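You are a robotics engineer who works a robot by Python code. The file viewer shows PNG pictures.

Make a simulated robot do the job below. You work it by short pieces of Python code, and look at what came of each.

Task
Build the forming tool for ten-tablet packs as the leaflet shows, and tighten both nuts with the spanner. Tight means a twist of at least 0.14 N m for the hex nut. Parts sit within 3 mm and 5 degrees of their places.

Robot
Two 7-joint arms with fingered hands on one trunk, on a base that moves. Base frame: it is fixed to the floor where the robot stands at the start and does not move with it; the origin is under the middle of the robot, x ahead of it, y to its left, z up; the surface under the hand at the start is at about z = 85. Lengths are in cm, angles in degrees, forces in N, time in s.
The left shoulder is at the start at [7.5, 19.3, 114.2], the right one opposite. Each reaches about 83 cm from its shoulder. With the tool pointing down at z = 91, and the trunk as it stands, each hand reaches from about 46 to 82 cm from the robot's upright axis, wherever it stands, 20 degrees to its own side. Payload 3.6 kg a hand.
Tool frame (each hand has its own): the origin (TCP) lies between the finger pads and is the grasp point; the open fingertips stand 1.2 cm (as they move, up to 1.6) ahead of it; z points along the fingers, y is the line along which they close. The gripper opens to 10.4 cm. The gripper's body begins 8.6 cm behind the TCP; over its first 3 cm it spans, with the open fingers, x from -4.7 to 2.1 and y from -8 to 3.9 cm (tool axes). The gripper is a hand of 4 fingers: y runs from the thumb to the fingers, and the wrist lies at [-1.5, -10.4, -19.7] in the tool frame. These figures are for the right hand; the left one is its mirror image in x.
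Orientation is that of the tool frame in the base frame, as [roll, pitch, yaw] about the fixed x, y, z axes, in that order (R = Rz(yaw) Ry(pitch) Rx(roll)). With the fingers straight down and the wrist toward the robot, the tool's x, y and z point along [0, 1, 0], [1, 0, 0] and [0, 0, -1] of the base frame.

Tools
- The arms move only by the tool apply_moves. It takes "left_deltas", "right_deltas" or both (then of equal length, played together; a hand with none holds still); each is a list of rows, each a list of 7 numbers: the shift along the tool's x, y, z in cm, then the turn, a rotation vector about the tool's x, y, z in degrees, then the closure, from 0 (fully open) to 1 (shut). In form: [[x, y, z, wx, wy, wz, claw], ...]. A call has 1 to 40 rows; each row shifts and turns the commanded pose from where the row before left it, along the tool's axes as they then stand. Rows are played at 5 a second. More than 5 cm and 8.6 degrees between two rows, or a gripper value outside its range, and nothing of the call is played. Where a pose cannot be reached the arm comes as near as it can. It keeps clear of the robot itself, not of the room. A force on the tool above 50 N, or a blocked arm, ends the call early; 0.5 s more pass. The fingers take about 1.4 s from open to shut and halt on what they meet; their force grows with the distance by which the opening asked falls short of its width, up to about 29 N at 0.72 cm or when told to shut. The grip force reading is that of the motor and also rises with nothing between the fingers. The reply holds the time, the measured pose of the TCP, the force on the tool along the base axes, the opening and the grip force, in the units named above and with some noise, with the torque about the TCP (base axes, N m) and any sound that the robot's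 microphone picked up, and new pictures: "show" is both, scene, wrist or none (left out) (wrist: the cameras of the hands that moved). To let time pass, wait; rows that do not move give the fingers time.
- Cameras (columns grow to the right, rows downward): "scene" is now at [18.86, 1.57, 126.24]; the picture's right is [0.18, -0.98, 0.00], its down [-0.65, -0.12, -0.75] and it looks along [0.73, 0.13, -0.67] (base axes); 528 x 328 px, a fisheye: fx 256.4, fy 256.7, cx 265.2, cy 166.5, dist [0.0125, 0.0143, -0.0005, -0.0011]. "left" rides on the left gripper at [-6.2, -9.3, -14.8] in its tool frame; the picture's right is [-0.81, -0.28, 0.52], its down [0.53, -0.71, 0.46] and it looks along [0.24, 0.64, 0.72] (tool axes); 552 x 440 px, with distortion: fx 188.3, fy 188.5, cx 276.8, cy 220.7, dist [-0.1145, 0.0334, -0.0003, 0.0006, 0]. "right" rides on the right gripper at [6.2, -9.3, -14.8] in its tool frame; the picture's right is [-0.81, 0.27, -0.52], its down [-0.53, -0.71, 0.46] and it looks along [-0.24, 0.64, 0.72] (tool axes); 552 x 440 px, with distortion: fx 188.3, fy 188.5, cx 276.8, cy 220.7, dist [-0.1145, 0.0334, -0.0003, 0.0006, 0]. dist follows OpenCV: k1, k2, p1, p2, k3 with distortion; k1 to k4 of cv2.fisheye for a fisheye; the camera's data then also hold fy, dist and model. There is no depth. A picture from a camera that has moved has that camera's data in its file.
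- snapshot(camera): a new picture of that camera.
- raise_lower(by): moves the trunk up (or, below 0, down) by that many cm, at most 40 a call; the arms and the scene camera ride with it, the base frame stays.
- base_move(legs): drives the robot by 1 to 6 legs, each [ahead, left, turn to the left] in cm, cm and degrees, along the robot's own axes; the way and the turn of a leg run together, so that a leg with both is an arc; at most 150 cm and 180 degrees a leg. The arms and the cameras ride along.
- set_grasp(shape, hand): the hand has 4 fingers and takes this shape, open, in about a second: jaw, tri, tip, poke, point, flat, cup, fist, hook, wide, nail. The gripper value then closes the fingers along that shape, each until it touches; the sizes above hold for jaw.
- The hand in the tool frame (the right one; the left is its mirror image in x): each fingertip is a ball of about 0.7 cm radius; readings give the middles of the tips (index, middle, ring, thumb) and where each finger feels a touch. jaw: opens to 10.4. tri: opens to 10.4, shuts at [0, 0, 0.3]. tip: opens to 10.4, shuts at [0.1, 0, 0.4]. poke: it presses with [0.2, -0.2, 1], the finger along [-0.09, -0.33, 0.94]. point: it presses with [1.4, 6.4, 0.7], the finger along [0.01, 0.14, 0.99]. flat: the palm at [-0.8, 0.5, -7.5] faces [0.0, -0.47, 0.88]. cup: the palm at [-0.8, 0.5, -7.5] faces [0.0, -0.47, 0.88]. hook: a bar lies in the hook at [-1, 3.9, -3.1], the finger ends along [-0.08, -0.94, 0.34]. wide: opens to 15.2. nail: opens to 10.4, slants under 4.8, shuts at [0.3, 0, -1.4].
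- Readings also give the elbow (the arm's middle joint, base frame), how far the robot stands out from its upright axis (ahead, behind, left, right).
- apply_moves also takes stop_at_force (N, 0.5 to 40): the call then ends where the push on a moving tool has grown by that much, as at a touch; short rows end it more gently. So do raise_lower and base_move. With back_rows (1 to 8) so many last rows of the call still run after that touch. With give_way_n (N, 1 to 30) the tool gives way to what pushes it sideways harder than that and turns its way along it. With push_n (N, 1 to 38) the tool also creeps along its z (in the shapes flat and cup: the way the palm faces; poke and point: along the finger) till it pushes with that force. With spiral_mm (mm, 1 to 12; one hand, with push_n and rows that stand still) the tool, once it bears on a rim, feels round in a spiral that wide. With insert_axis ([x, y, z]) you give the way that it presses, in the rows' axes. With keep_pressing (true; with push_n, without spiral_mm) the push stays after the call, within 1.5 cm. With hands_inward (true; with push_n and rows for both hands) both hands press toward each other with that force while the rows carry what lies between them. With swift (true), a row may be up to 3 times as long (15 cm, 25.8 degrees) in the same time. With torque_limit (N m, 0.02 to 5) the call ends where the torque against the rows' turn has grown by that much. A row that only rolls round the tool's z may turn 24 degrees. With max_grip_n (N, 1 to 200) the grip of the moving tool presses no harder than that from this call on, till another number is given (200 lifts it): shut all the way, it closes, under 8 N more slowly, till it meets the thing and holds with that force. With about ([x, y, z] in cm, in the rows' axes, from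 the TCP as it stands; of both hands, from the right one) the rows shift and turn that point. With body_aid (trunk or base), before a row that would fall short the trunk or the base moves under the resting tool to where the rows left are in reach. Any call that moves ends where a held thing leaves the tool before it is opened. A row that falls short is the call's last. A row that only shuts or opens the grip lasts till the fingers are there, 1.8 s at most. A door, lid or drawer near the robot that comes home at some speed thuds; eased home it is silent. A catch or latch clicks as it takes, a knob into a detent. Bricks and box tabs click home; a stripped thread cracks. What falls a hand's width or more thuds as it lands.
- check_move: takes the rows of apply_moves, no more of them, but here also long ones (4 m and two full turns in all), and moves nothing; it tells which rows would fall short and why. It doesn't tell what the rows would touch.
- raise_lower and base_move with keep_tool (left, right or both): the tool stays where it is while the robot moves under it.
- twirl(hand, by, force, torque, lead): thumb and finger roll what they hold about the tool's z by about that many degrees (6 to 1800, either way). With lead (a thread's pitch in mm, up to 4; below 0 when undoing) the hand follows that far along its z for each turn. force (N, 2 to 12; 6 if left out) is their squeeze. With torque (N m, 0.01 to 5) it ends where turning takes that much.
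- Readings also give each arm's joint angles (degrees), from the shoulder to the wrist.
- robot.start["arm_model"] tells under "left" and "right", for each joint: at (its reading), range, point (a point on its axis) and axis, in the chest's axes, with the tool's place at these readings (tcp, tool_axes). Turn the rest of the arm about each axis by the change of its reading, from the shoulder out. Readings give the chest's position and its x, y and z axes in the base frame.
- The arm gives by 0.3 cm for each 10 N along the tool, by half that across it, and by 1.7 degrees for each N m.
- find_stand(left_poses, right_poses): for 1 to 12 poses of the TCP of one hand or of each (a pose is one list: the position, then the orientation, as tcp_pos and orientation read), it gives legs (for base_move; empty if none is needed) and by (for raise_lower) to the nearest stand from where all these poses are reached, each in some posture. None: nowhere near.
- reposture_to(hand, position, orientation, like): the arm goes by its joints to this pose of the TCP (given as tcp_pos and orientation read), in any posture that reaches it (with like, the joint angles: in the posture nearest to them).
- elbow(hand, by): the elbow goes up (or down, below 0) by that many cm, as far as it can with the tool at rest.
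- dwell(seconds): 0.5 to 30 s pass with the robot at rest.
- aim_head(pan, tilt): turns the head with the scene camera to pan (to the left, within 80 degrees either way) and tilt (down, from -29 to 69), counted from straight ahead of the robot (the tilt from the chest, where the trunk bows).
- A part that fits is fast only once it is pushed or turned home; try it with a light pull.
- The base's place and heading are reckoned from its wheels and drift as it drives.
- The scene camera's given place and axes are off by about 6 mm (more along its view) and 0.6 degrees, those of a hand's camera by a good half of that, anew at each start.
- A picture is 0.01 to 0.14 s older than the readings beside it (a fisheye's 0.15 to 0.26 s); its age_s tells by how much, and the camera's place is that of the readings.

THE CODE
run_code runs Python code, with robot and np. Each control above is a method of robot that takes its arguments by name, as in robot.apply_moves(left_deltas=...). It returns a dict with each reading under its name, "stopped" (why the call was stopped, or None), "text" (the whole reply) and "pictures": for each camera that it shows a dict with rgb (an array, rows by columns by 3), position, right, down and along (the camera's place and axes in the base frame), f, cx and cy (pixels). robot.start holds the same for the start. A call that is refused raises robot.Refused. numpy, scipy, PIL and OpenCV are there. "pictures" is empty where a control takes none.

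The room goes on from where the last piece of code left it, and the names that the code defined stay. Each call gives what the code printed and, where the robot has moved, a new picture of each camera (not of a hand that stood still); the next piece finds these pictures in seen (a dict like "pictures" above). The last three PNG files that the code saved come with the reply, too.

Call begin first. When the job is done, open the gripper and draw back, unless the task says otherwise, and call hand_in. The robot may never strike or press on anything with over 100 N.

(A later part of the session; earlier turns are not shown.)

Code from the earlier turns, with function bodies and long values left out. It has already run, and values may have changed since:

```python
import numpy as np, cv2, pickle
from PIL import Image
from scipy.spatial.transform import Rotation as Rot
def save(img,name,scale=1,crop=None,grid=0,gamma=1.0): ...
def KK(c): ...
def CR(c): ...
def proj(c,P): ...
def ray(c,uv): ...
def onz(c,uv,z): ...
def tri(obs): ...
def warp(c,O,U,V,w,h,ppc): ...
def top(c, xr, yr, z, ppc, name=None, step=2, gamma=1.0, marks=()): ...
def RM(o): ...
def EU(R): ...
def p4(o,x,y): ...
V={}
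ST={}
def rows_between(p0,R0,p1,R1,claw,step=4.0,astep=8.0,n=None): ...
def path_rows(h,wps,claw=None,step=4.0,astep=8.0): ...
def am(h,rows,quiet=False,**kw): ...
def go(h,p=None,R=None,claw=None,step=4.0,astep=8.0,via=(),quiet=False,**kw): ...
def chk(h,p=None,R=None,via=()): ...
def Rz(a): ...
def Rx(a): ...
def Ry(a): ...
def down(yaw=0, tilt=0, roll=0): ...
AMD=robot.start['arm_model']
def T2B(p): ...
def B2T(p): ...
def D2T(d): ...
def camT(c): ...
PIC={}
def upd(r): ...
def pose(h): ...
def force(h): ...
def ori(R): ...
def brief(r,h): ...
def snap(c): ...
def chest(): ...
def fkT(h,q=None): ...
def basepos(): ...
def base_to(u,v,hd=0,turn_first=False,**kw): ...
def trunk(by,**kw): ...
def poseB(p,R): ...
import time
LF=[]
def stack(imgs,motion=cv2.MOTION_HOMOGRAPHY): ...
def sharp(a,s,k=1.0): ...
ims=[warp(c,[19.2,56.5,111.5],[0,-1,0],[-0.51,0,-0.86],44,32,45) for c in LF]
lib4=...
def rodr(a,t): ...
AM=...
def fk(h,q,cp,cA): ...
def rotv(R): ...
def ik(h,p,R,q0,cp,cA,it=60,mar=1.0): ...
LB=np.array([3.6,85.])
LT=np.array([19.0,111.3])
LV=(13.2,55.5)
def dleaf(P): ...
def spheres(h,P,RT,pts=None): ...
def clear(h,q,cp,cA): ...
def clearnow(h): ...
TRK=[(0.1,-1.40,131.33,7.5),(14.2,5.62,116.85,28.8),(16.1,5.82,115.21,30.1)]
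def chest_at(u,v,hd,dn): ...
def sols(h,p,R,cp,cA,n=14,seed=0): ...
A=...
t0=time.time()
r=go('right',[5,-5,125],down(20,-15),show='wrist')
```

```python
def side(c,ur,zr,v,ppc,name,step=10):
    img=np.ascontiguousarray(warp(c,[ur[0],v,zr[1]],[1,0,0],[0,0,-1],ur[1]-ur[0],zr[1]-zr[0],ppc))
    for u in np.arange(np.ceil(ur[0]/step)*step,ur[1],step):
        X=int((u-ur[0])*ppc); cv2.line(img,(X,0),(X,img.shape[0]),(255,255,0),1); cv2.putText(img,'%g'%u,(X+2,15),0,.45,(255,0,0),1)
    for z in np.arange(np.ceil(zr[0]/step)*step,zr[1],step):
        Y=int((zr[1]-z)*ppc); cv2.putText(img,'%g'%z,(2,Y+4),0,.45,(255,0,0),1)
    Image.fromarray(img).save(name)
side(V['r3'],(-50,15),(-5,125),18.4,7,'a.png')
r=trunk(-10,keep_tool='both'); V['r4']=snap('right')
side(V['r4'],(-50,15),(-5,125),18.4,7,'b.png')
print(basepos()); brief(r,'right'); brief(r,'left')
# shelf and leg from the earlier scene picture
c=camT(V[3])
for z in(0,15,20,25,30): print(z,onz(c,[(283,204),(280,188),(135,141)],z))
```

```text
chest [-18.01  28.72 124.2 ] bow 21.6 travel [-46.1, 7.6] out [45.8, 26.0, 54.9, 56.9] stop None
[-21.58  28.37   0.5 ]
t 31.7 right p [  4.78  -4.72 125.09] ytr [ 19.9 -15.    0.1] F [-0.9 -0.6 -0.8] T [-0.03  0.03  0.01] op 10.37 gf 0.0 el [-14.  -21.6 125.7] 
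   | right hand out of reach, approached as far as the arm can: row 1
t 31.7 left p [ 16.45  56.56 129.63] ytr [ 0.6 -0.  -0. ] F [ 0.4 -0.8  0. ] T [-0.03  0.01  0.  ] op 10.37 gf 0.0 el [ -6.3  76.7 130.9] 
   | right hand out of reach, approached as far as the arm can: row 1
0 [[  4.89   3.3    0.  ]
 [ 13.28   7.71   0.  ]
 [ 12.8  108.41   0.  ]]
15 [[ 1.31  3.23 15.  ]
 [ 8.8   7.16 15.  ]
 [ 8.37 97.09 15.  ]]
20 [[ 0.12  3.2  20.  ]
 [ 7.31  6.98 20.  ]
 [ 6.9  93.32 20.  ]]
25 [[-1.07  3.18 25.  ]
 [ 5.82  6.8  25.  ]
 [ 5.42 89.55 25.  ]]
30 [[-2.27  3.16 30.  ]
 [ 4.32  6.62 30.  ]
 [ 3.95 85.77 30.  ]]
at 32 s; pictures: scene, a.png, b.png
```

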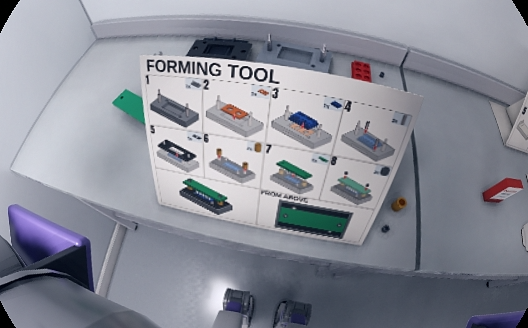

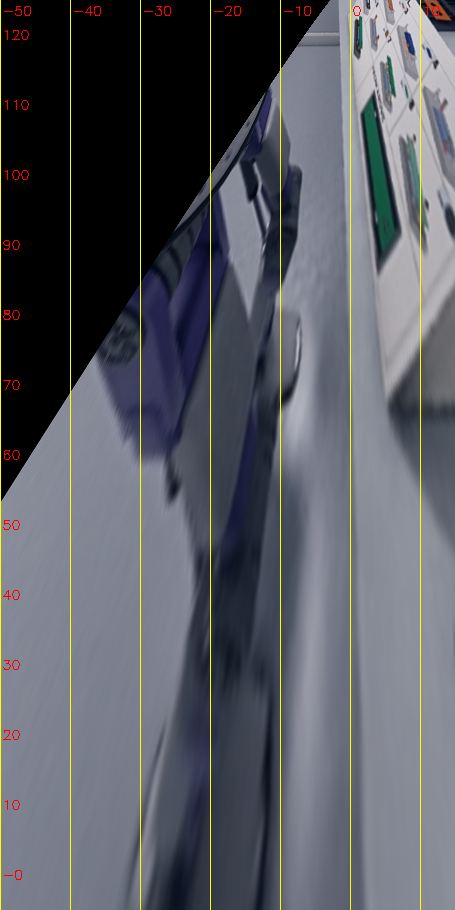

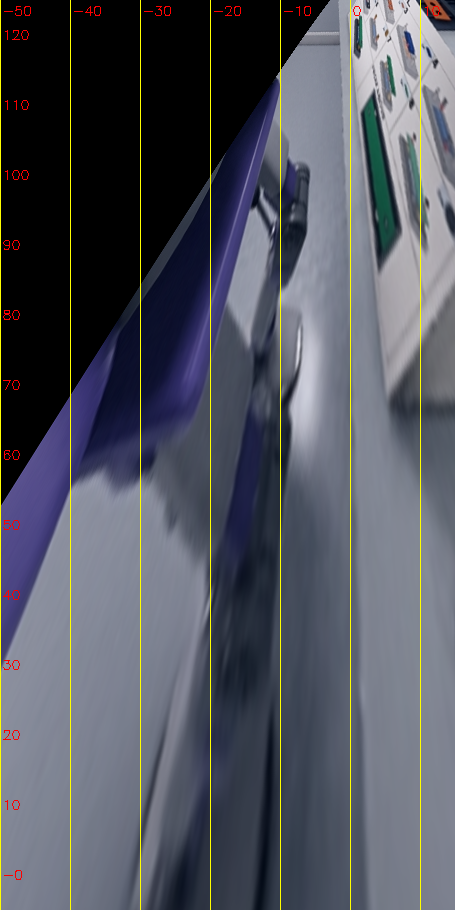

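```python
r=go('right',[18,8,129],down(0,0),show='none')
def test(h,p,R,u,v,hd,dn,n=8):
    cp,cA=chest_at(u,v,hd,dn); S=sols(h,p,R,cp,cA,n=n)
    return S
t0=time.time()
KP={'Lshim':('left',[43,58,87],-93),'Lshim_pl':('left',[53,34.3,86.5],-95),'Lframe':('left',[53,57.5,87],0),'Lbase':('left',[53,34.3,88],-5),'Lsp2':('left',[30.5,47,87],-80),'Rdie':('right',[29.5,27.5,86.5],78),'Rdie_pl':('right',[53,34.3,88.5],85),'Rbase':('right',[53,34.3,88],-5),'Rbase40':('right',[53,34.3,88],40)}
for (u,v,hd,dn) in [(-8,30,0,5),(-8,40,0,5),(-8,50,0,5),(-8,30,0,10),(-8,40,0,10),(-8,50,0,10)]:
    print((u,v,hd,dn),{k:(lambda S:round(S[0][0],1) if S else None)(test(h,p,down(y),u,v,hd,dn)) for k,(h,p,y) in KP.items()})
print(time.time()-t0)
```

```text
t 33.2 right p [ 17.99   7.95 128.77] ytr [ 0.1 -0.2  0. ] F [-0.1 -0.3  0.5] T [-0.01 -0.01  0.01] op 10.37 gf 0.1 el [  0.1 -16.  132.1] 
   | right joints allow a turn about the tool's z of: [50.0, -50.0]
(-8, 30, 0, 5) {'Lshim': 8.3, 'Lshim_pl': None, 'Lframe': 9.8, 'Lbase': 9.1, 'Lsp2': 4.8, 'Rdie': 3.5, 'Rdie_pl': None, 'Rbase': 7.8, 'Rbase40': 6.5}
(-8, 40, 0, 5) {'Lshim': 13.3, 'Lshim_pl': None, 'Lframe': 12.4, 'Lbase': 6.2, 'Lsp2': 4.8, 'Rdie': 1.6, 'Rdie_pl': 1.0, 'Rbase': 7.2, 'Rbase40': 4.3}
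(-8, 50, 0, 5) {'Lshim': 18.4, 'Lshim_pl': None, 'Lframe': 14.4, 'Lbase': 1.0, 'Lsp2': 4.8, 'Rdie': 3.3, 'Rdie_pl': None, 'Rbase': 9.6, 'Rbase40': 1.0}
(-8, 30, 0, 10) {'Lshim': 7.0, 'Lshim_pl': -0.6, 'Lframe': 7.6, 'Lbase': 3.6, 'Lsp2': 4.7, 'Rdie': 3.8, 'Rdie_pl': -2.9, 'Rbase': 6.3, 'Rbase40': 5.5}
(-8, 40, 0, 10) {'Lshim': 11.6, 'Lshim_pl': None, 'Lframe': 10.3, 'Lbase': 5.3, 'Lsp2': 4.8, 'Rdie': 1.6, 'Rdie_pl': -3.4, 'Rbase': 4.8, 'Rbase40': 5.4}
(-8, 50, 0, 10) {'Lshim': 17.0, 'Lshim_pl': None, 'Lframe': 15.0, 'Lbase': 4.2, 'Lsp2': 4.8, 'Rdie': -2.6, 'Rdie_pl': -1.5, 'Rbase': 3.6, 'Rbase40': 2.0}
8.32986068725586
at 33 s; pictures: scene, right
```

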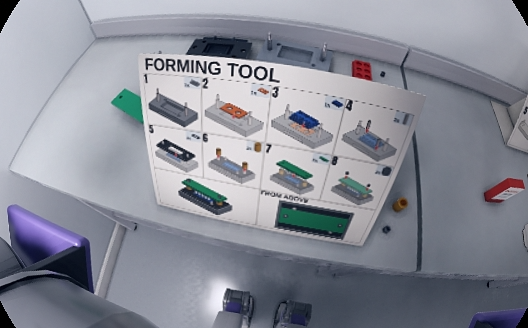

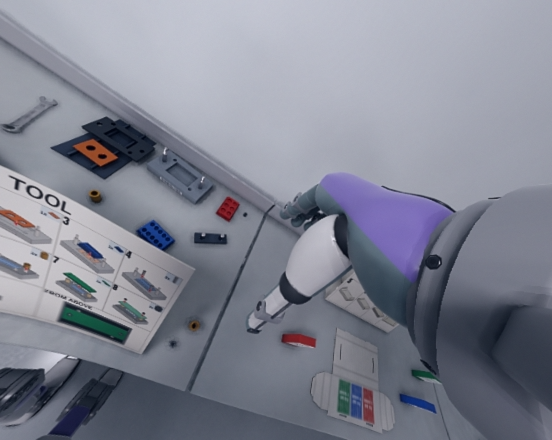

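```python
r=trunk(ST['trunk travel left (down, up)'][1]-5,keep_tool='both')
r=base_to(-12.5,38,0.5)
brief(r,'left');brief(r,'right')
r=go('right',[16,5,127],down(15,-15),show='wrist')
save(PIC['right'],'a.png',2,grid=50)
r=upd(robot.aim_head(pan=0,tilt=69)); save(PIC['scene'],'b.png',2)
```

```text
chest [-19.19  28.66 126.75] bow 18.0 travel [-48.7, 5.0] out [46.7, 26.0, 55.2, 52.7] stop None
base at [-12.02  38.27   0.8 ] stop None out [46.6, 26.0, 55.2, 52.7]
t 36.4 left p [ 25.63  66.41 129.42] ytr [ 0.7 -0.1  0. ] F [0.4 0.1 0. ] T [-0.01  0.03  0.01] op 10.37 gf 0.1 el [  1.1  86.7 132.7] 
t 36.4 right p [ 26.99  17.77 128.89] ytr [ 0.4 -0.2 -0.1] F [-0.1 -0.1 -0.1] T [-0.04 -0.    0.  ] op 10.37 gf 0.1 el [  7.5  -6.9 134.1] 
t 37.9 right p [ 16.11   5.16 126.94] ytr [ 15.3 -15.    0.4] F [-0.   0.1  1.6] T [-0.03  0.01 -0.02] op 10.37 gf 0.0 el [ -4.  -11.6 128.9] 
   | right joints allow a turn about the tool's z of: [10.0, -20.0]
at 39 s; pictures: scene, right, left, a.png, b.png
```

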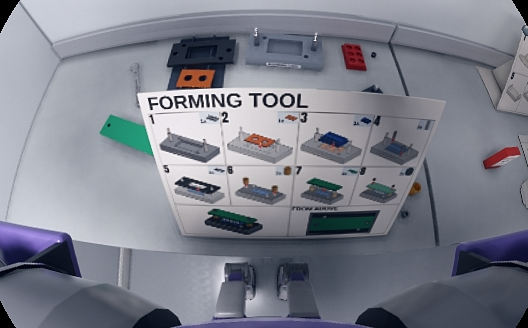

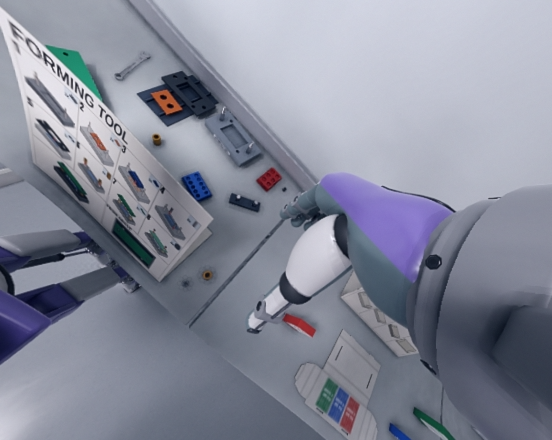

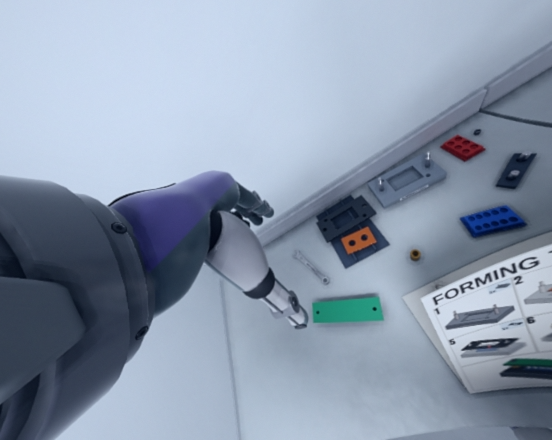

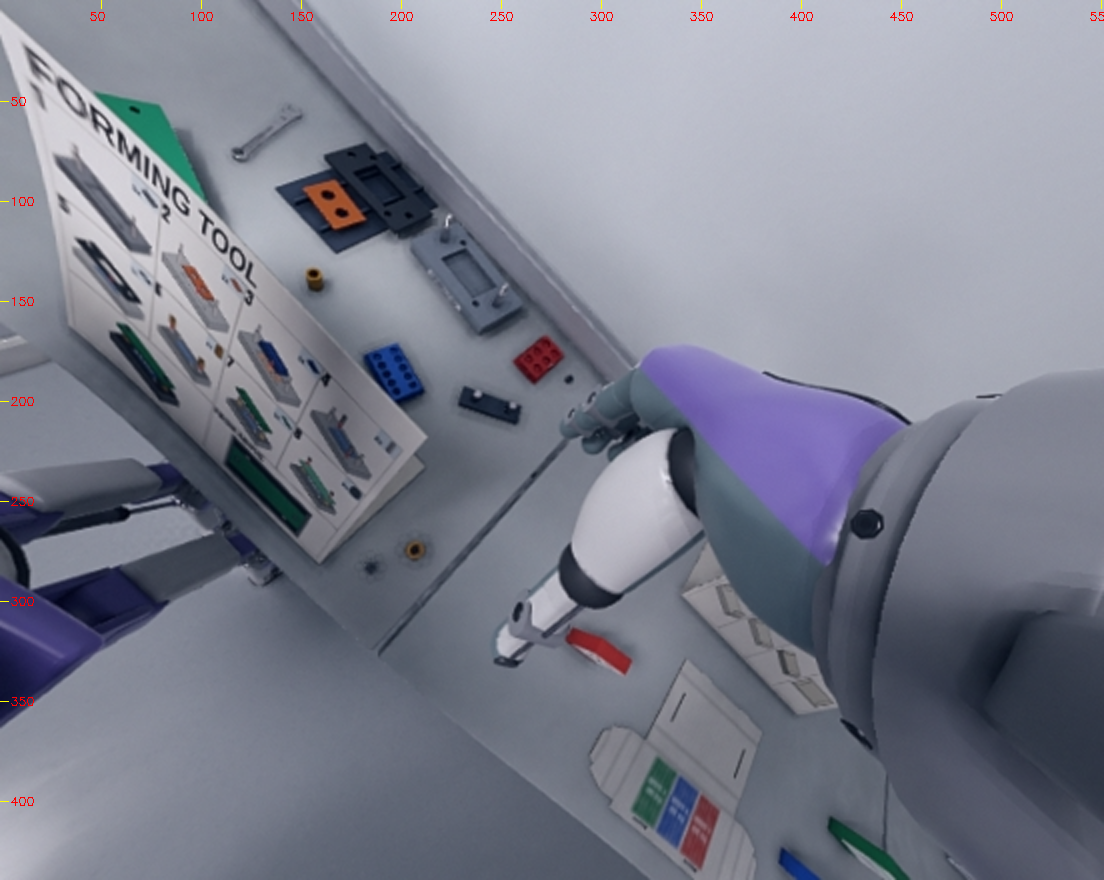

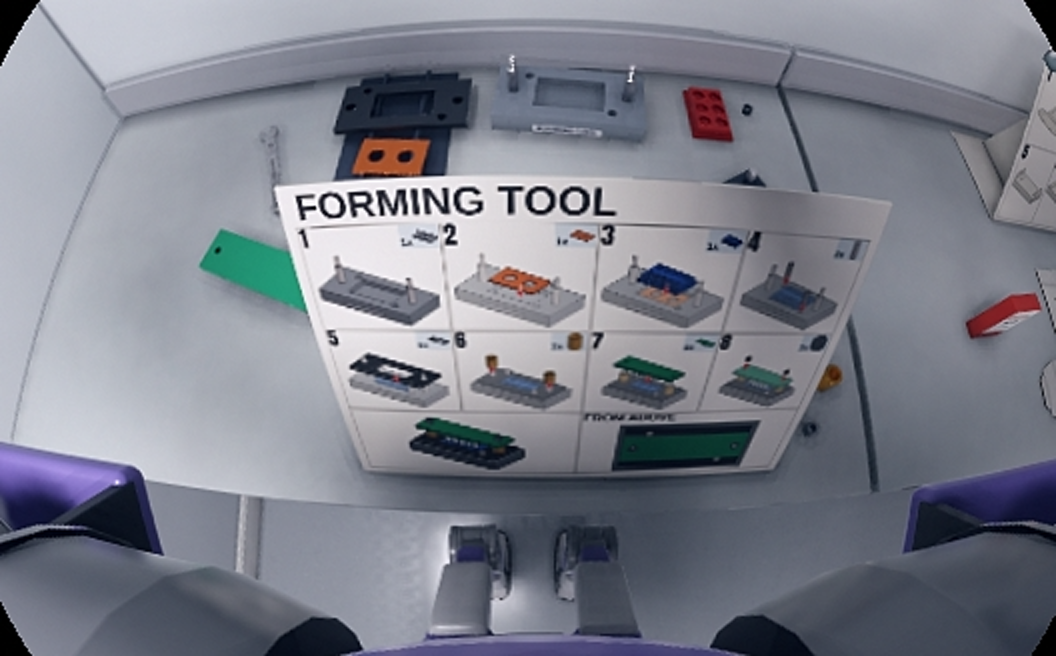

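```python
r=go('right',[27,15,129],down(0,0),show='none')
r=base_to(-7.3,38.3,0.8)
r=upd(robot.aim_head(pan=0,tilt=62))
def stat(h): print(h,'q',np.array(ST[h+'_joint angles']).round(),'clear',clearnow(h),'el',B2T(ST[h+'_elbow']).round(1))
stat('left');stat('right')
r=go('left',[45,58,118],down(0),show='wrist'); stat('left'); V['l5']=PIC['left']
r=go('right',[45,22,118],down(0),show='wrist'); stat('right'); V['r5']=PIC['right']
```

```text
t 40.2 right p [ 26.79  15.02 128.84] ytr [ 0.4 -0.2 -0.5] F [-0.3  0.1  0.5] T [-0.04  0.02  0.01] op 10.37 gf 0.0 el [  6.2  -8.1 132.5] 
   | right joints allow a turn about the tool's z of: [90.0, -40.0]
base at [-7.62 38.21  0.7 ] stop None out [46.2, 26.0, 55.3, 54.0]
left q [137.  73. -73. 122.  93. -99.  48.] clear 20.4 el [  5.8  87.1 132.9]
right q [ 128.   67.  -64.  124.  -90.  103. -124.] clear 17.8 el [ 10.5  -8.1 132.6]
t 44.5 left p [ 44.99  57.98 118.04] ytr [0.3 0.3 0. ] F [ 0.4 -0.3 -0.1] T [-0.01 -0.    0.  ] op 10.37 gf 0.0 el [ 16.4  81.3 131.5] 
   | left joints allow a turn about the tool's z of: [130.0, -140.0]
left q [123.  53. -87. 108.  72. -80.  56.] clear 18.1 el [ 16.4  81.3 131.5]
t 46.0 right p [ 45.2   21.99 118.08] ytr [-0.  -0.1 -0.1] F [-0.6  0.1  0. ] T [ 0.   -0.01  0.03] op 10.38 gf 0.0 el [ 19.3  -2.3 129. ] 
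   | right joints allow a turn about the tool's z of: [140.0, -40.0]
right q [ 115.   50.  -76.  109. -112.   87. -122.] clear 13.0 el [ 19.3  -2.3 129. ]
at 46 s; pictures: scene, right, left
```

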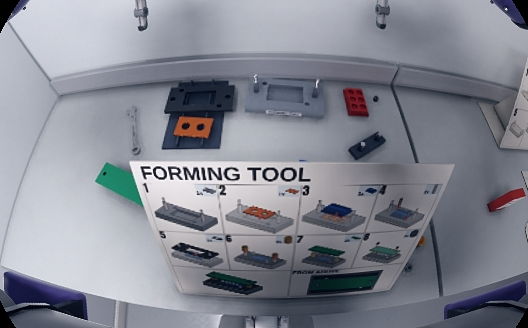

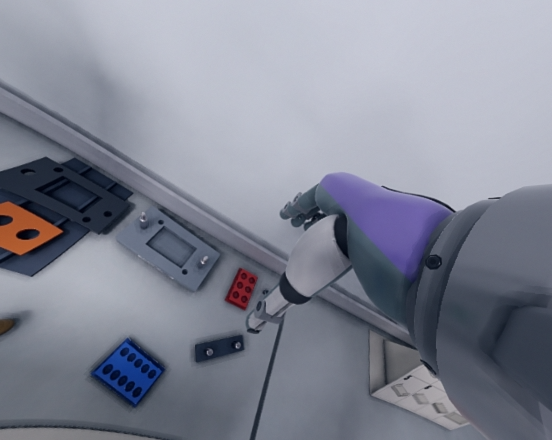

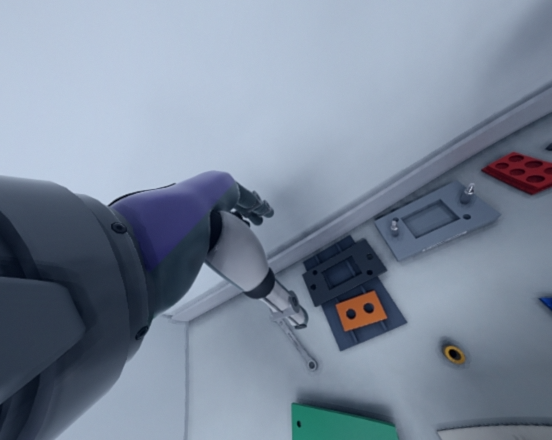

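```python
lib5 = r'''
def stat(h): print(h,'q',np.array(ST[h+'_joint angles']).round(),'clear',clearnow(h),'el',B2T(ST[h+'_elbow']).round(1))
def slerp(R0,R1,s): return R0@Rot.from_rotvec(s*Rot.from_matrix(R0.T@R1).as_rotvec()).as_matrix()
def predict(h,p1,R1,n=6,q=None,p0=None,R0=None):
    if p0 is None: p0,R0=pose(h)
    cp,cA=chest(); q=np.array(ST[h+'_joint angles']) if q is None else q; cm=99; em=0
    for s in np.linspace(0,1,n+1)[1:]:
        q,e=ik(h,p0+s*(np.asarray(p1,float)-p0),slerp(R0,R1,s),q,cp,cA); cm=min(cm,clear(h,q,cp,cA)); em=max(em,e)
    return cm,em,q
def sgo(h,p=None,R=None,claw=None,minc=2.5,chunk=10,achunk=30,show='none',step=4.0,astep=8.0,fix=True,**kw):
    p0,R0=pose(h)
    p=p0 if p is None else np.asarray(p,float); R=R0 if R is None else R
    ang=np.linalg.norm(Rot.from_matrix(R0.T@R).as_rotvec(degrees=True))
    n=max(1,int(np.ceil(max(np.linalg.norm(p-p0)/chunk,ang/achunk))))
    for i in range(1,n+1):
        pi=p0+(p-p0)*i/n; Ri=slerp(R0,R,i/n)
        cm,em,q=predict(h,pi,Ri,3)
        if (cm<minc and cm<clearnow(h)-0.05) or em>0.5:
            stat(h); raise RuntimeError('chunk %d/%d: predicted clearance %.1f, ik err %.1f, q %s'%(i,n,cm,em,q.round()))
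        r=go(h,pi,Ri,claw,step,astep,quiet=True,show=show if i==n else 'none',**kw)
        if r['stopped']: stat(h); raise RuntimeError('stopped: '+str(r['stopped']))
        if np.linalg.norm(pose(h)[0]-pi)>1.0: brief(r,h); stat(h); raise RuntimeError('fell short')
    pp,RR=pose(h); print(h,'at',pp,ori(RR).round(1),'q',np.array(ST[h+'_joint angles']).round(),'clear',clearnow(h),'op',ST[h+'_opening'],'F',force(h).round(1))
    return r
def shot(h,wait=0.0):
    if wait: upd(robot.dwell(seconds=wait))
    c=snap(h); c['cam']=h
    if h!='scene': c['tcp']=pose(h)
    return c
'''
open('lib5.py','w').write(lib5); exec(lib5)
sgo('right',[42,5,120],down(0))
C={}
sgo('left',[46,58,104],down(0)); C['l1']=shot('left',.5)
sgo('left',[48,46,100],down(0)); C['l2']=shot('left',.5)
save(C['l1'],'a.png',3,(230,130,552,440),grid=20);save(C['l2'],'b.png',3,(230,130,552,440),grid=20)
```

```text
right at [ 41.83   4.77 120.  ] [-0.1 -0.   0.1] q [ 113.   74.  -71.  107. -102.   82. -147.] clear 17.4 op 10.38 F [-0.  -0.5 -0.2]
left at [ 45.92  58.03 104.19] [0.2 0.1 0. ] q [105.  54. -91. 110.  55. -68.  63.] clear 14.3 op 10.37 F [-0.1 -0.9  0.2]
left at [47.94 45.94 99.91] [-0.2 -0.6 -0. ] q [101.  33. -94.  99.  48. -71.  74.] clear 10.4 op 10.37 F [0.3 0.4 0.4]
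at 52 s; pictures: scene, right, left, a.png, b.png
```

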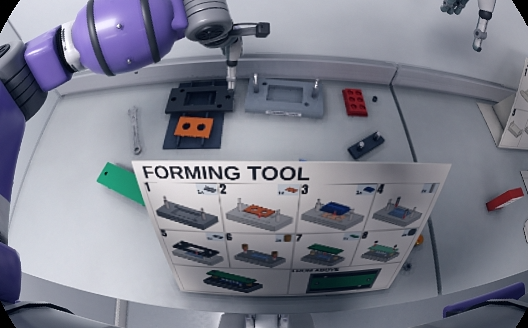

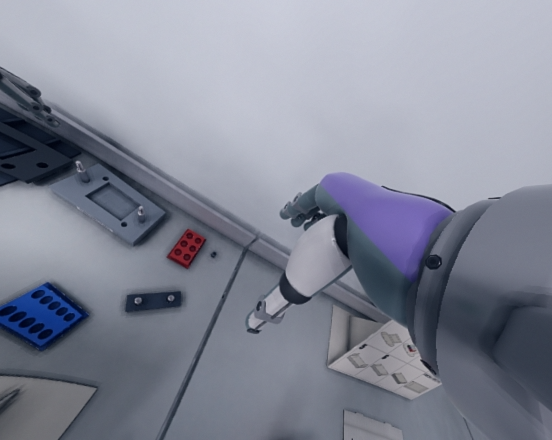

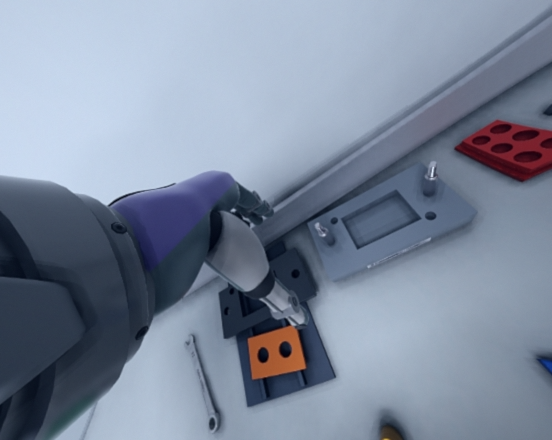

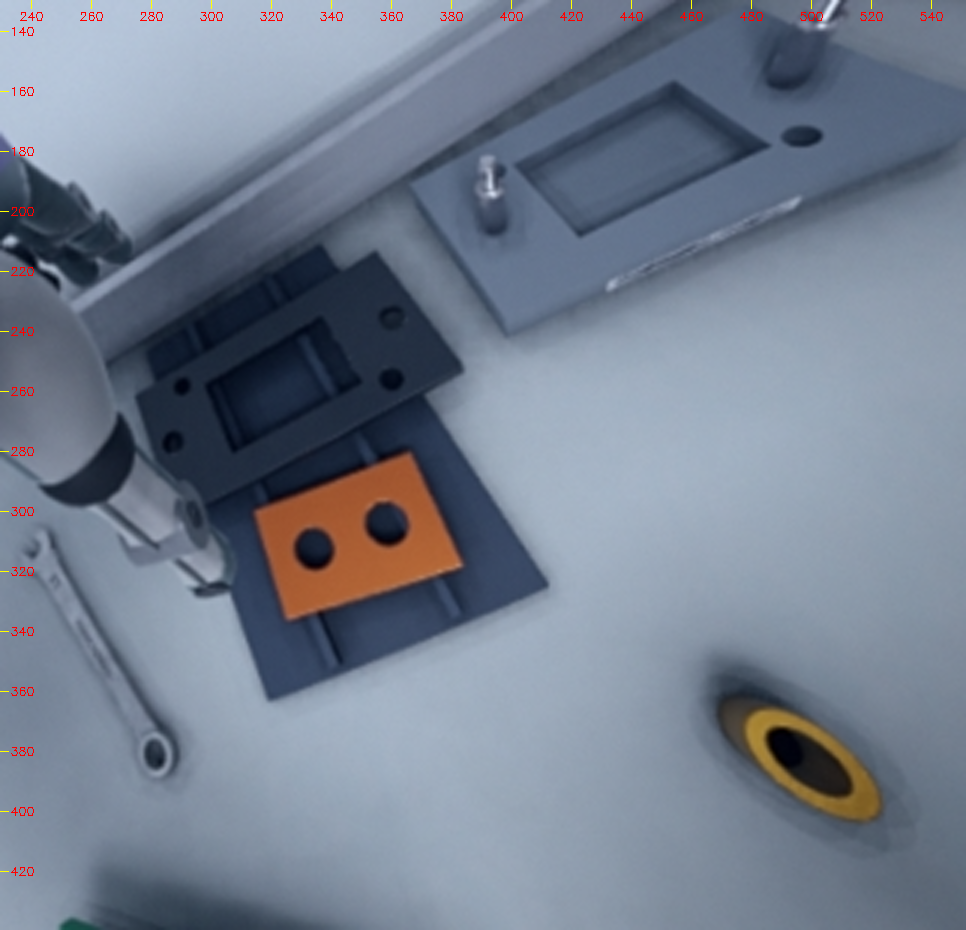

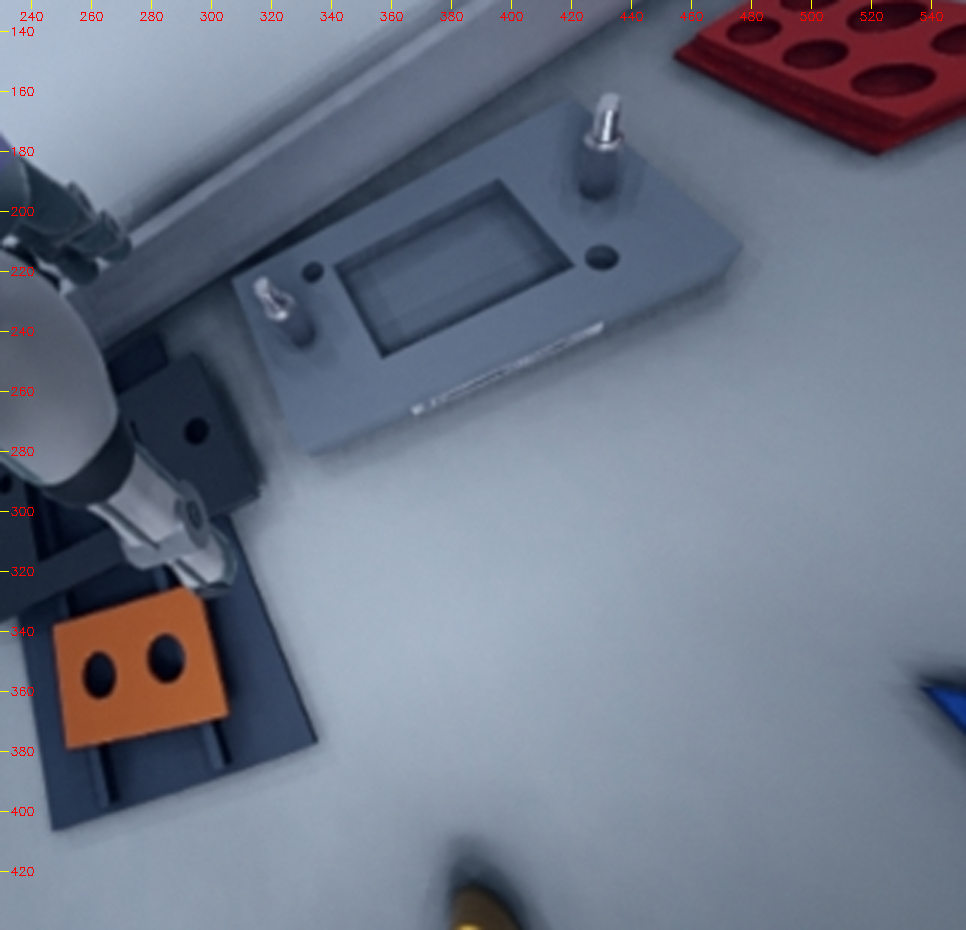

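```python
for k,p,R in [('l3',[47,40,98],down(0)),('l4',[45,44,98],down(30)),('l5',[42,50,98],down(0,15)),('l6',[50,52,99],down(-45)),('l7',[50,64,99],down(-80)),('l8',[44,68,96],down(-20))]:
    sgo('left',p,R); C[k]=shot('left',.6)
sgo('left',[42,72,112],down(0))
def sheet(keys,name,cols=3,scale=1,gamma=1.0):
    ims=[C[k]['rgb'] for k in keys]
    while len(ims)%cols: ims.append(np.zeros_like(ims[0]))
    save(np.vstack([np.hstack(ims[i:i+cols]) for i in range(0,len(ims),cols)]),name,scale,gamma=gamma)
sheet(['l3','l4','l5','l6','l7','l8'],'a.png')
```

```text
left at [47.18 40.05 98.09] [-0.2 -0.   0.1] q [100.  24. -95.  96.  45. -74.  80.] clear 8.3 op 10.37 F [0.  0.2 0.4]
left at [45.02 44.07 97.97] [30.2  0.2  0. ] q [ 98.  22. -93.  98.  44. -96. 106.] clear 7.4 op 10.37 F [-0.7 -0.5  0.9]
left at [42.05 50.26 98.13] [-0.3 15.1  0.4] q [  98.   46. -104.  124.   19.  -74.   94.] clear 2.7 op 10.37 F [ 0.  -0.1 -0.3]
left at [49.95 51.92 99.02] [-44.6  -0.2   0. ] q [ 113.   41. -113.   85.   99.  -34.   -4.] clear 15.2 op 10.37 F [ 0.  -0.4  0.2]
left at [50.08 63.9  99.28] [-80.3   0.4  -0.3] q [101.  41. -92.  51. 128. -72. -80.] clear 13.3 op 10.37 F [-0.2 -0.2  0.1]
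left at [44.03 68.03 95.88] [-20.    0.1  -0.1] q [ 114.   66. -117.  101.   72.  -33.   24.] clear 13.9 op 10.37 F [-0.1  0.3  0.3]
left at [ 42.07  71.84 112.06] [-0.3 -0.   0.1] q [ 133.   74. -110.  110.   76.  -62.   39.] clear 19.8 op 10.38 F [-0.3 -0.5 -0.5]
at 70 s; pictures: scene, left, a.png
```

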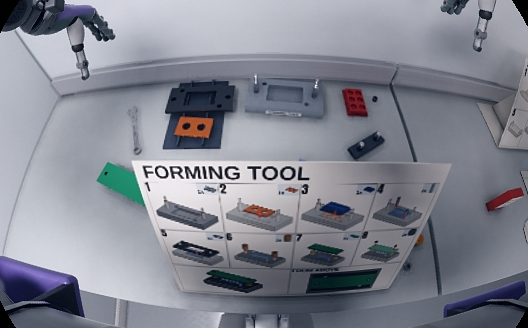

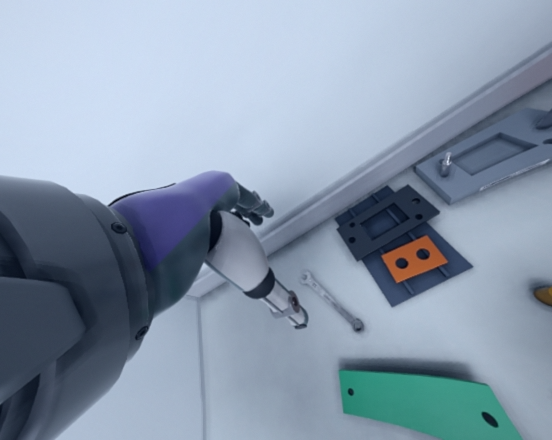

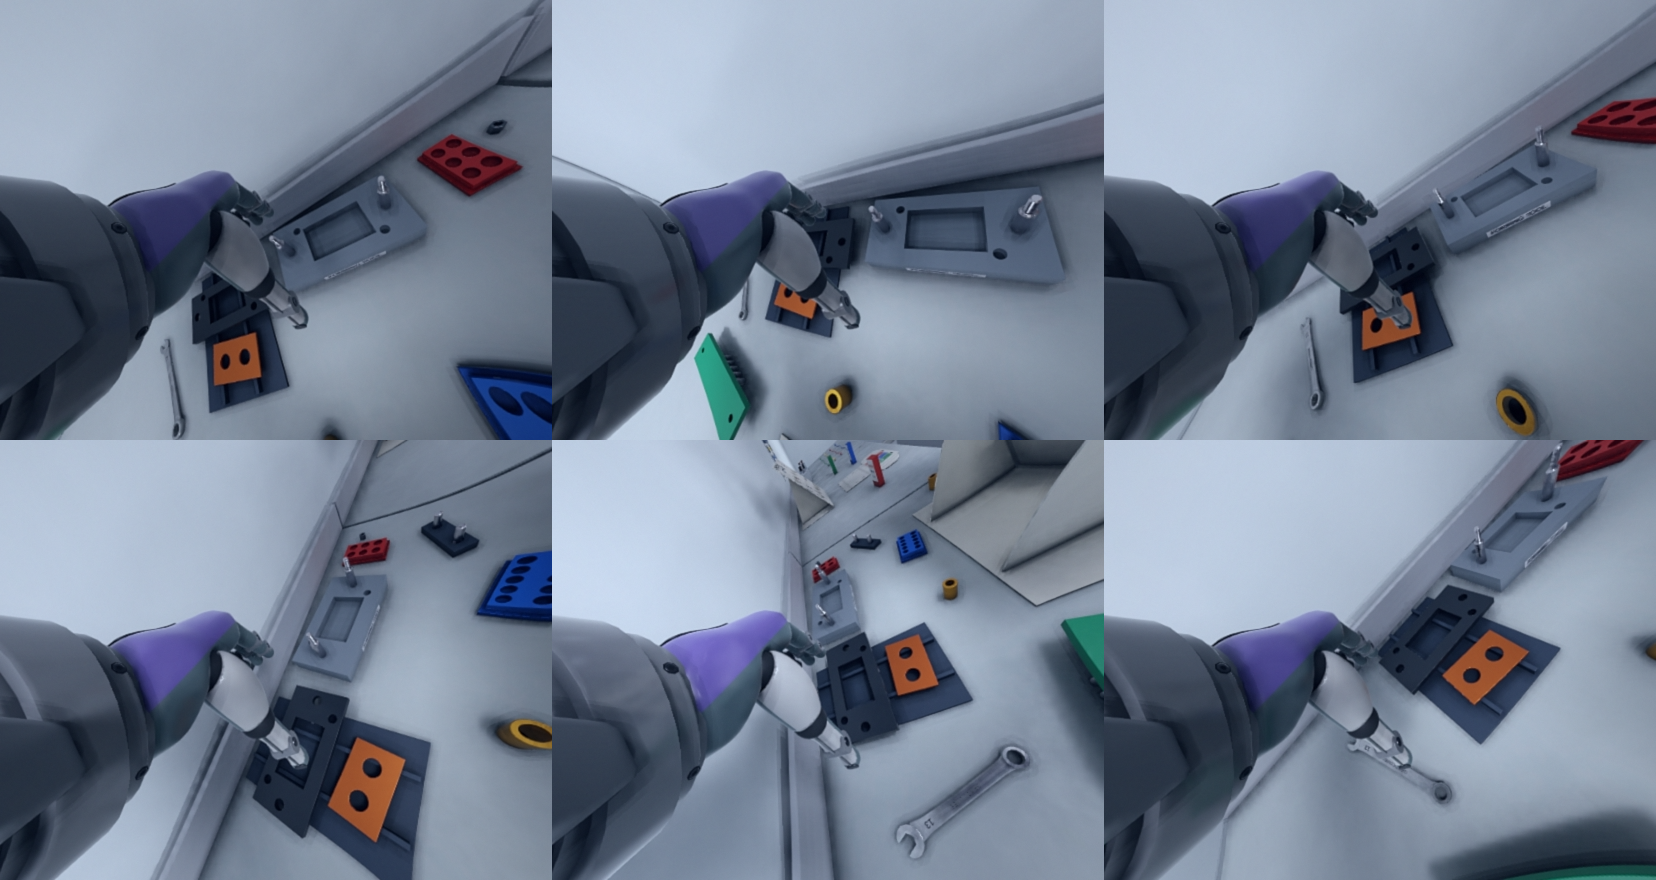

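```python
sgo('right',[46,18,110],down(0))
for k,p,R in [('r1',[47,22,100],down(0)),('r2',[48,29,98],down(0)),('r3',[45,25,98],down(-30)),('r4',[43,20,98],down(0,15)),('r5',[50,20,99],down(40)),('r6',[42,10,98],down(60))]:
    sgo('right',p,R); C[k]=shot('right',.6)
sheet(['r1','r2','r3','r4','r5','r6'],'a.png')
```

```text
right at [ 46.03  17.98 110.06] [ 0.3 -0.2 -0.2] q [ 103.   57.  -78.  110. -120.   77. -125.] clear 12.7 op 10.38 F [-0.2 -0.5  0.4]
right at [ 46.9   21.89 100.16] [-0.1 -0.1 -0.1] q [  95.   50.  -85.  108. -132.   70. -115.] clear 7.6 op 10.38 F [ 0.2 -0.3  0.1]
right at [48.03 29.3  98.04] [-0.3  0.2  0.2] q [  93.   38.  -86.  102. -137.   73. -108.] clear 5.1 op 10.38 F [ 0.3 -0.1 -0.5]
right at [44.94 24.89 98.06] [-30.3   0.    0. ] q [  91.   37.  -85.  107. -141.   95.  -82.] clear 4.6 op 10.38 F [-0.2  1.6 -0.3]
right q [  90.   49.  -88.  118. -150.   82.  -90.] clear 3.5 el [ 18.7  -1.7 119.4]
Traceback (most recent call last):
  File "code19", line 4, in <module>
    sgo('right',p,R); C[k]=shot('right',.6)
    ~~~^^^^^^^^^^^^^
RuntimeError: chunk 2/2: predicted clearance 1.6, ik err 0.0, q [  88.   61.  -91.  125. -161.   66.  -97.]
at 78 s; pictures: scene, right
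```

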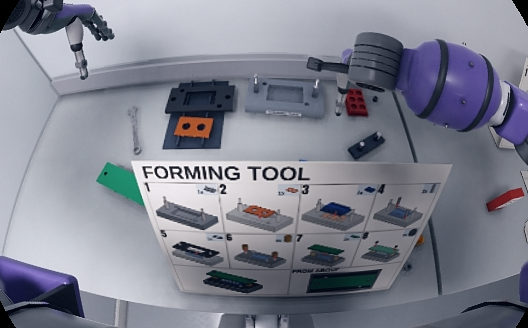

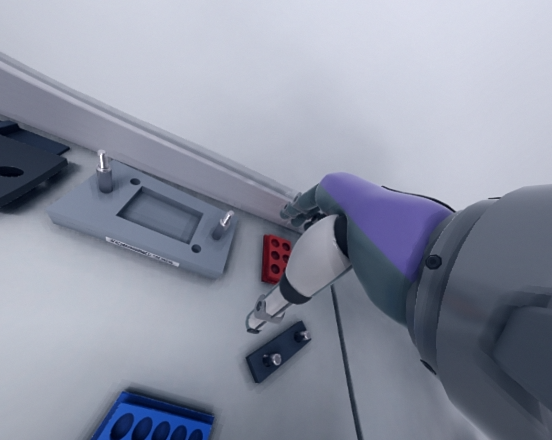

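```python
r=upd(robot.elbow(hand='right',by=10)); brief(r,'right'); stat('right')
C['r4']=shot('right',.5)
r=upd(robot.aim_head(pan=-20,tilt=45)); c=PIC['scene']
def overlay_arm(c,h,name):
    img=cv2.resize(c['rgb'],None,fx=2.5,fy=2.5,interpolation=cv2.INTER_CUBIC)
    P,RT,pts,axs=fkT(h)
    for s in spheres(h,P,RT,pts):
        d=s[:3]-c['position']; n=np.linalg.norm(d); d/=n
        if d@c['along']<0.3: continue
        a=np.cross(d,[0,0,1.]); a/=np.linalg.norm(a); b=np.cross(d,a); t=np.linspace(0,6.29,30)[:,None]
        k=s[3]*np.sqrt(1-(s[3]/n)**2); ctr=s[:3]-d*s[3]**2/n
        uv=(proj(c,ctr+k*(np.cos(t)*a+np.sin(t)*b))+.5)*2.5
        cv2.polylines(img,[uv.astype(np.int32)],False,(255,255,0),1)
    save(img,name)
overlay_arm(c,'right','a.png')
```

```text
t 79.6 right p [44.11 22.54 97.94] ytr [-14.7   7.1   1.2] F [-1.1 -0.4 -0.3] T [-0.01 -0.03  0.  ] op 10.38 gf 0.2 el [ 21.5   0.5 129.5] 
right q [ 118.   43. -123.  117. -143.   70.  -71.] clear 7.4 el [ 21.5   0.5 129.5]
at 81 s; pictures: scene, a.png
```

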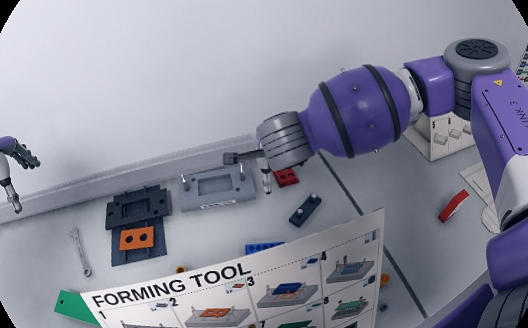

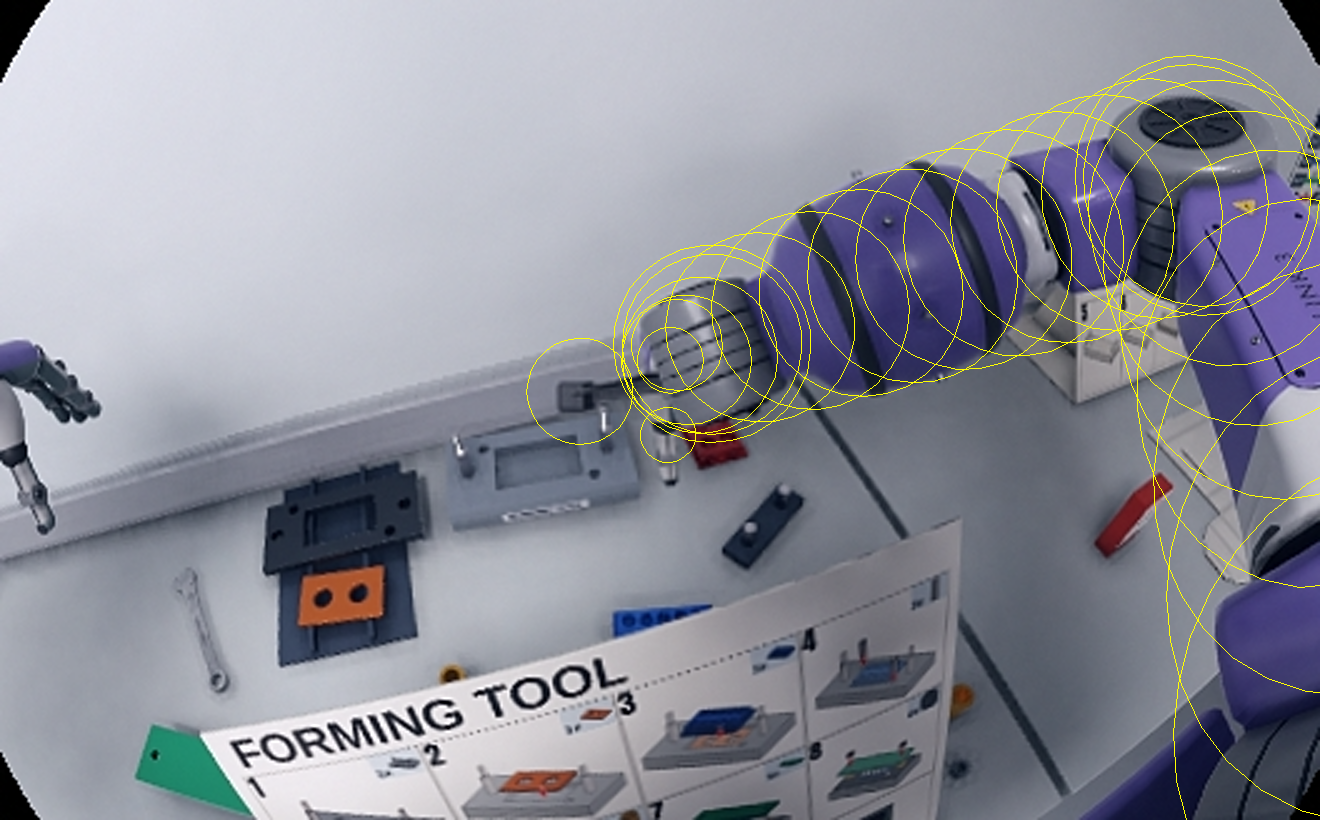

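```python
lib6 = r'''
TRI=np.array([[3.6,85.],[19.2,111.3],[22.5,85.]])
def dleaf(P):
    P=np.atleast_2d(P); Q=P[:,[0,2]]; ds=[]; ins=np.ones(len(P),bool)
    for i in range(3):
        a,b=TRI[i],TRI[(i+1)%3]; d=b-a; s=np.clip(((Q-a)@d)/(d@d),0,1)
        ds.append(np.linalg.norm(Q-a-s[:,None]*d,axis=1)); ins&=(d[0]*(Q[:,1]-a[1])-d[1]*(Q[:,0]-a[0]))<=0
    d2=np.where(ins,0,np.min(ds,0)); dv=np.maximum(0,np.maximum(LV[0]-P[:,1],P[:,1]-LV[1]))
    return np.hypot(d2,dv)
def spheres(h,P,RT,pts=None):
    sx=1 if h=='right' else -1; out=[]
    if pts is not None:
        for s in np.linspace(0,1,9): out.append(np.r_[pts[1]+s*(pts[3]-pts[1]),6.5])
        for s,r in zip(np.linspace(0,1,11),[6,5.5,5,5.5,6.1,6.2,6.0,5.4,4.6,4.5,4.6]): out.append(np.r_[pts[3]+s*(pts[5]-pts[3]),r])
    for t,r in [((-1.5,-10.4,-19.7),4.6),((-1.5,-7.1,-15.3),4.5),((-1.3,-3,-10.5),4.5),((-1.2,2,-7),3.8),((6.2,-9.3,-14.8),2.3),((0,-5,-4),2.2),((-1,4.5,-2.5),3)]:
        out.append(np.r_[P+RT@(np.array(t)*[sx,1,1]),r])
    return np.array(out)
def elb(h,by):
    r=upd(robot.elbow(hand=h,by=float(by))); stat(h); 
    if r['stopped']: print(r['stopped'])
    return r
def sheet(keys,name,cols=3,scale=1,gamma=1.0):
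    ims=[(C[k] if isinstance(k,str) else k)['rgb'] for k in keys]
    while len(ims)%cols: ims.append(np.zeros_like(ims[0]))
    save(np.vstack([np.hstack(ims[i:i+cols]) for i in range(0,len(ims),cols)]),name,scale,gamma=gamma)
'''
open('lib6.py','w').write(lib6); exec(lib6)
print(dleaf([[15,30,90],[30,30,90],[19,30,120],[0,30,90]]))
r=upd(robot.aim_head(pan=0,tilt=55))
for k,p,R in [('r5',[50,20,99],down(40)),('r6',[42,12,98],down(65)),('r7',[36,16,97],down(70))]:
    sgo('right',p,R); C[k]=shot('right',.6)
sheet(['r1','r2','r3','r5','r6','r7'],'a.png')
```

```text
[0.   8.06 8.7  5.65]
right q [ 120.   50. -123.  108. -132.   42. -110.] clear 9.2 el [ 18.9  -2.9 129.5]
Traceback (most recent call last):
  File "code21", line 32, in <module>
    sgo('right',p,R); C[k]=shot('right',.6)
    ~~~^^^^^^^^^^^^^
RuntimeError: chunk 2/2: predicted clearance 10.9, ik err 1.8, q [ 117.   50. -117.   92.  -93.   32. -171.]
at 84 s; pictures: scene, right
```

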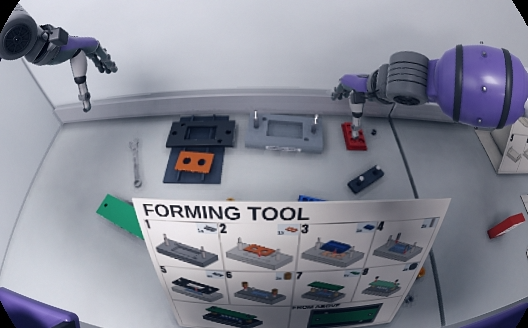

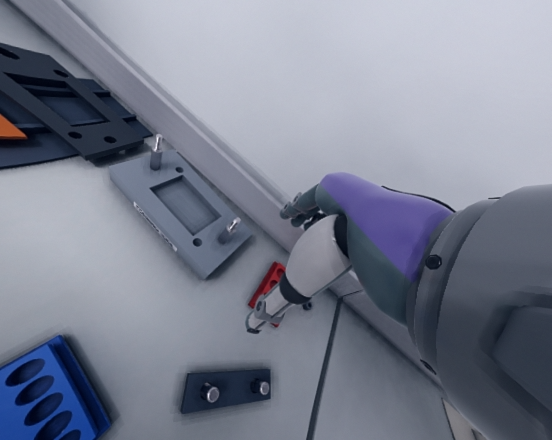

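```python
C['r5']=shot('right',.5)
sgo('right',[45,12,110],down(0))
sgo('right',[34,2,124],down(0))
q=np.array(ST['right_joint angles']); q2=q.copy(); q2[4]+=180; q2[5]*=-1; q2[6]+=180
print(q,q2, fkT('right',q2)[0])
pb,ob=poseB(*pose('right'))
r=upd(robot.reposture_to(hand='right',position=pb,orientation=ob,like=[float(x) for x in q2])); brief(r,'right'); stat('right')
```

```text
right at [ 44.99  12.26 110.09] [-0.2  0.4  0.1] q [ 138.   64. -121.  112. -110.   57. -124.] clear 16.8 op 10.38 F [-0.4  0.5 -0.1]
right at [ 33.89   2.01 123.9 ] [-0.1 -0.   0.1] q [ 156.   86. -106.  116.  -92.   86. -149.] clear 20.0 op 10.38 F [ 0.4  0.8 -0.3]
[ 155.7   85.8 -105.7  115.9  -91.7   85.8 -149.1] [ 155.7   85.8 -105.7  115.9   88.3  -85.8   30.9] [ 33.74   2.05 123.92]
t 94.6 right p [ 33.88   1.97 123.88] ytr [ 0.2 -0.1  0.2] F [-0.8 -1.1 -0.1] T [-0.01 -0.01  0.01] op 10.38 gf 0.1 el [  1.6 -11.7 129.4] 
right q [137.  86. -87. 116.  87. -86.  30.] clear 19.9 el [  1.6 -11.7 129.4]
at 95 s; pictures: scene, right
```

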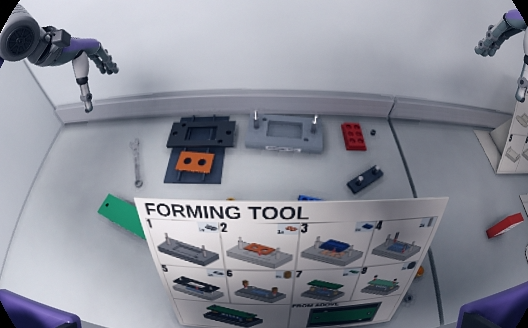

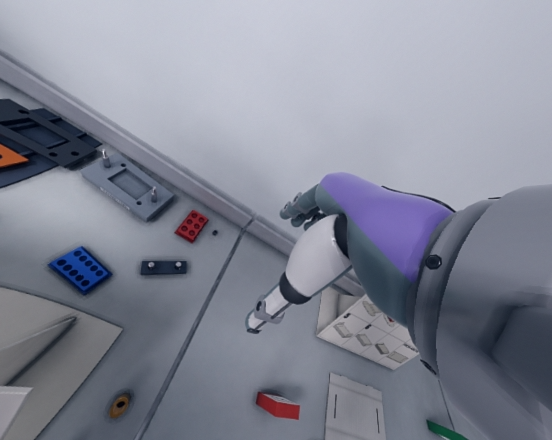

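```python
sgo('right',[45,12,112],down(20))
for k,p,R in [('r6',[50,22,99],down(45)),('r7',[48,16,98],down(70)),('r8',[37,17,97],down(70))]:
    sgo('right',p,R); C[k]=shot('right',.6)
sheet(['r1','r2','r3','r6','r7','r8'],'a.png')
```

```text
right at [ 44.86  11.92 112.14] [20.1  0.1 -0.1] q [121.  68. -97. 105.  84. -59.  21.] clear 17.6 op 10.38 F [-1.  -0.4 -0.6]
right at [49.94 22.05 99.03] [44.6 -0.1  0. ] q [103.  48. -98.  86.  94. -42.  -9.] clear 11.0 op 10.38 F [-0.4 -0.9 -0.4]
right at [48.26 15.86 97.85] [70.5  0.3  0. ] q [ 96.  50. -89.  72. 118. -58. -60.] clear 10.5 op 10.38 F [-0.2 -0.1  0.6]
right at [37.03 17.02 97.03] [70.1 -0.  -0.2] q [ 95.  68. -93. 105. 107. -48. -44.] clear 7.0 op 10.38 F [-0.3  0.7  0.1]
at 104 s; pictures: scene, right, a.png
```

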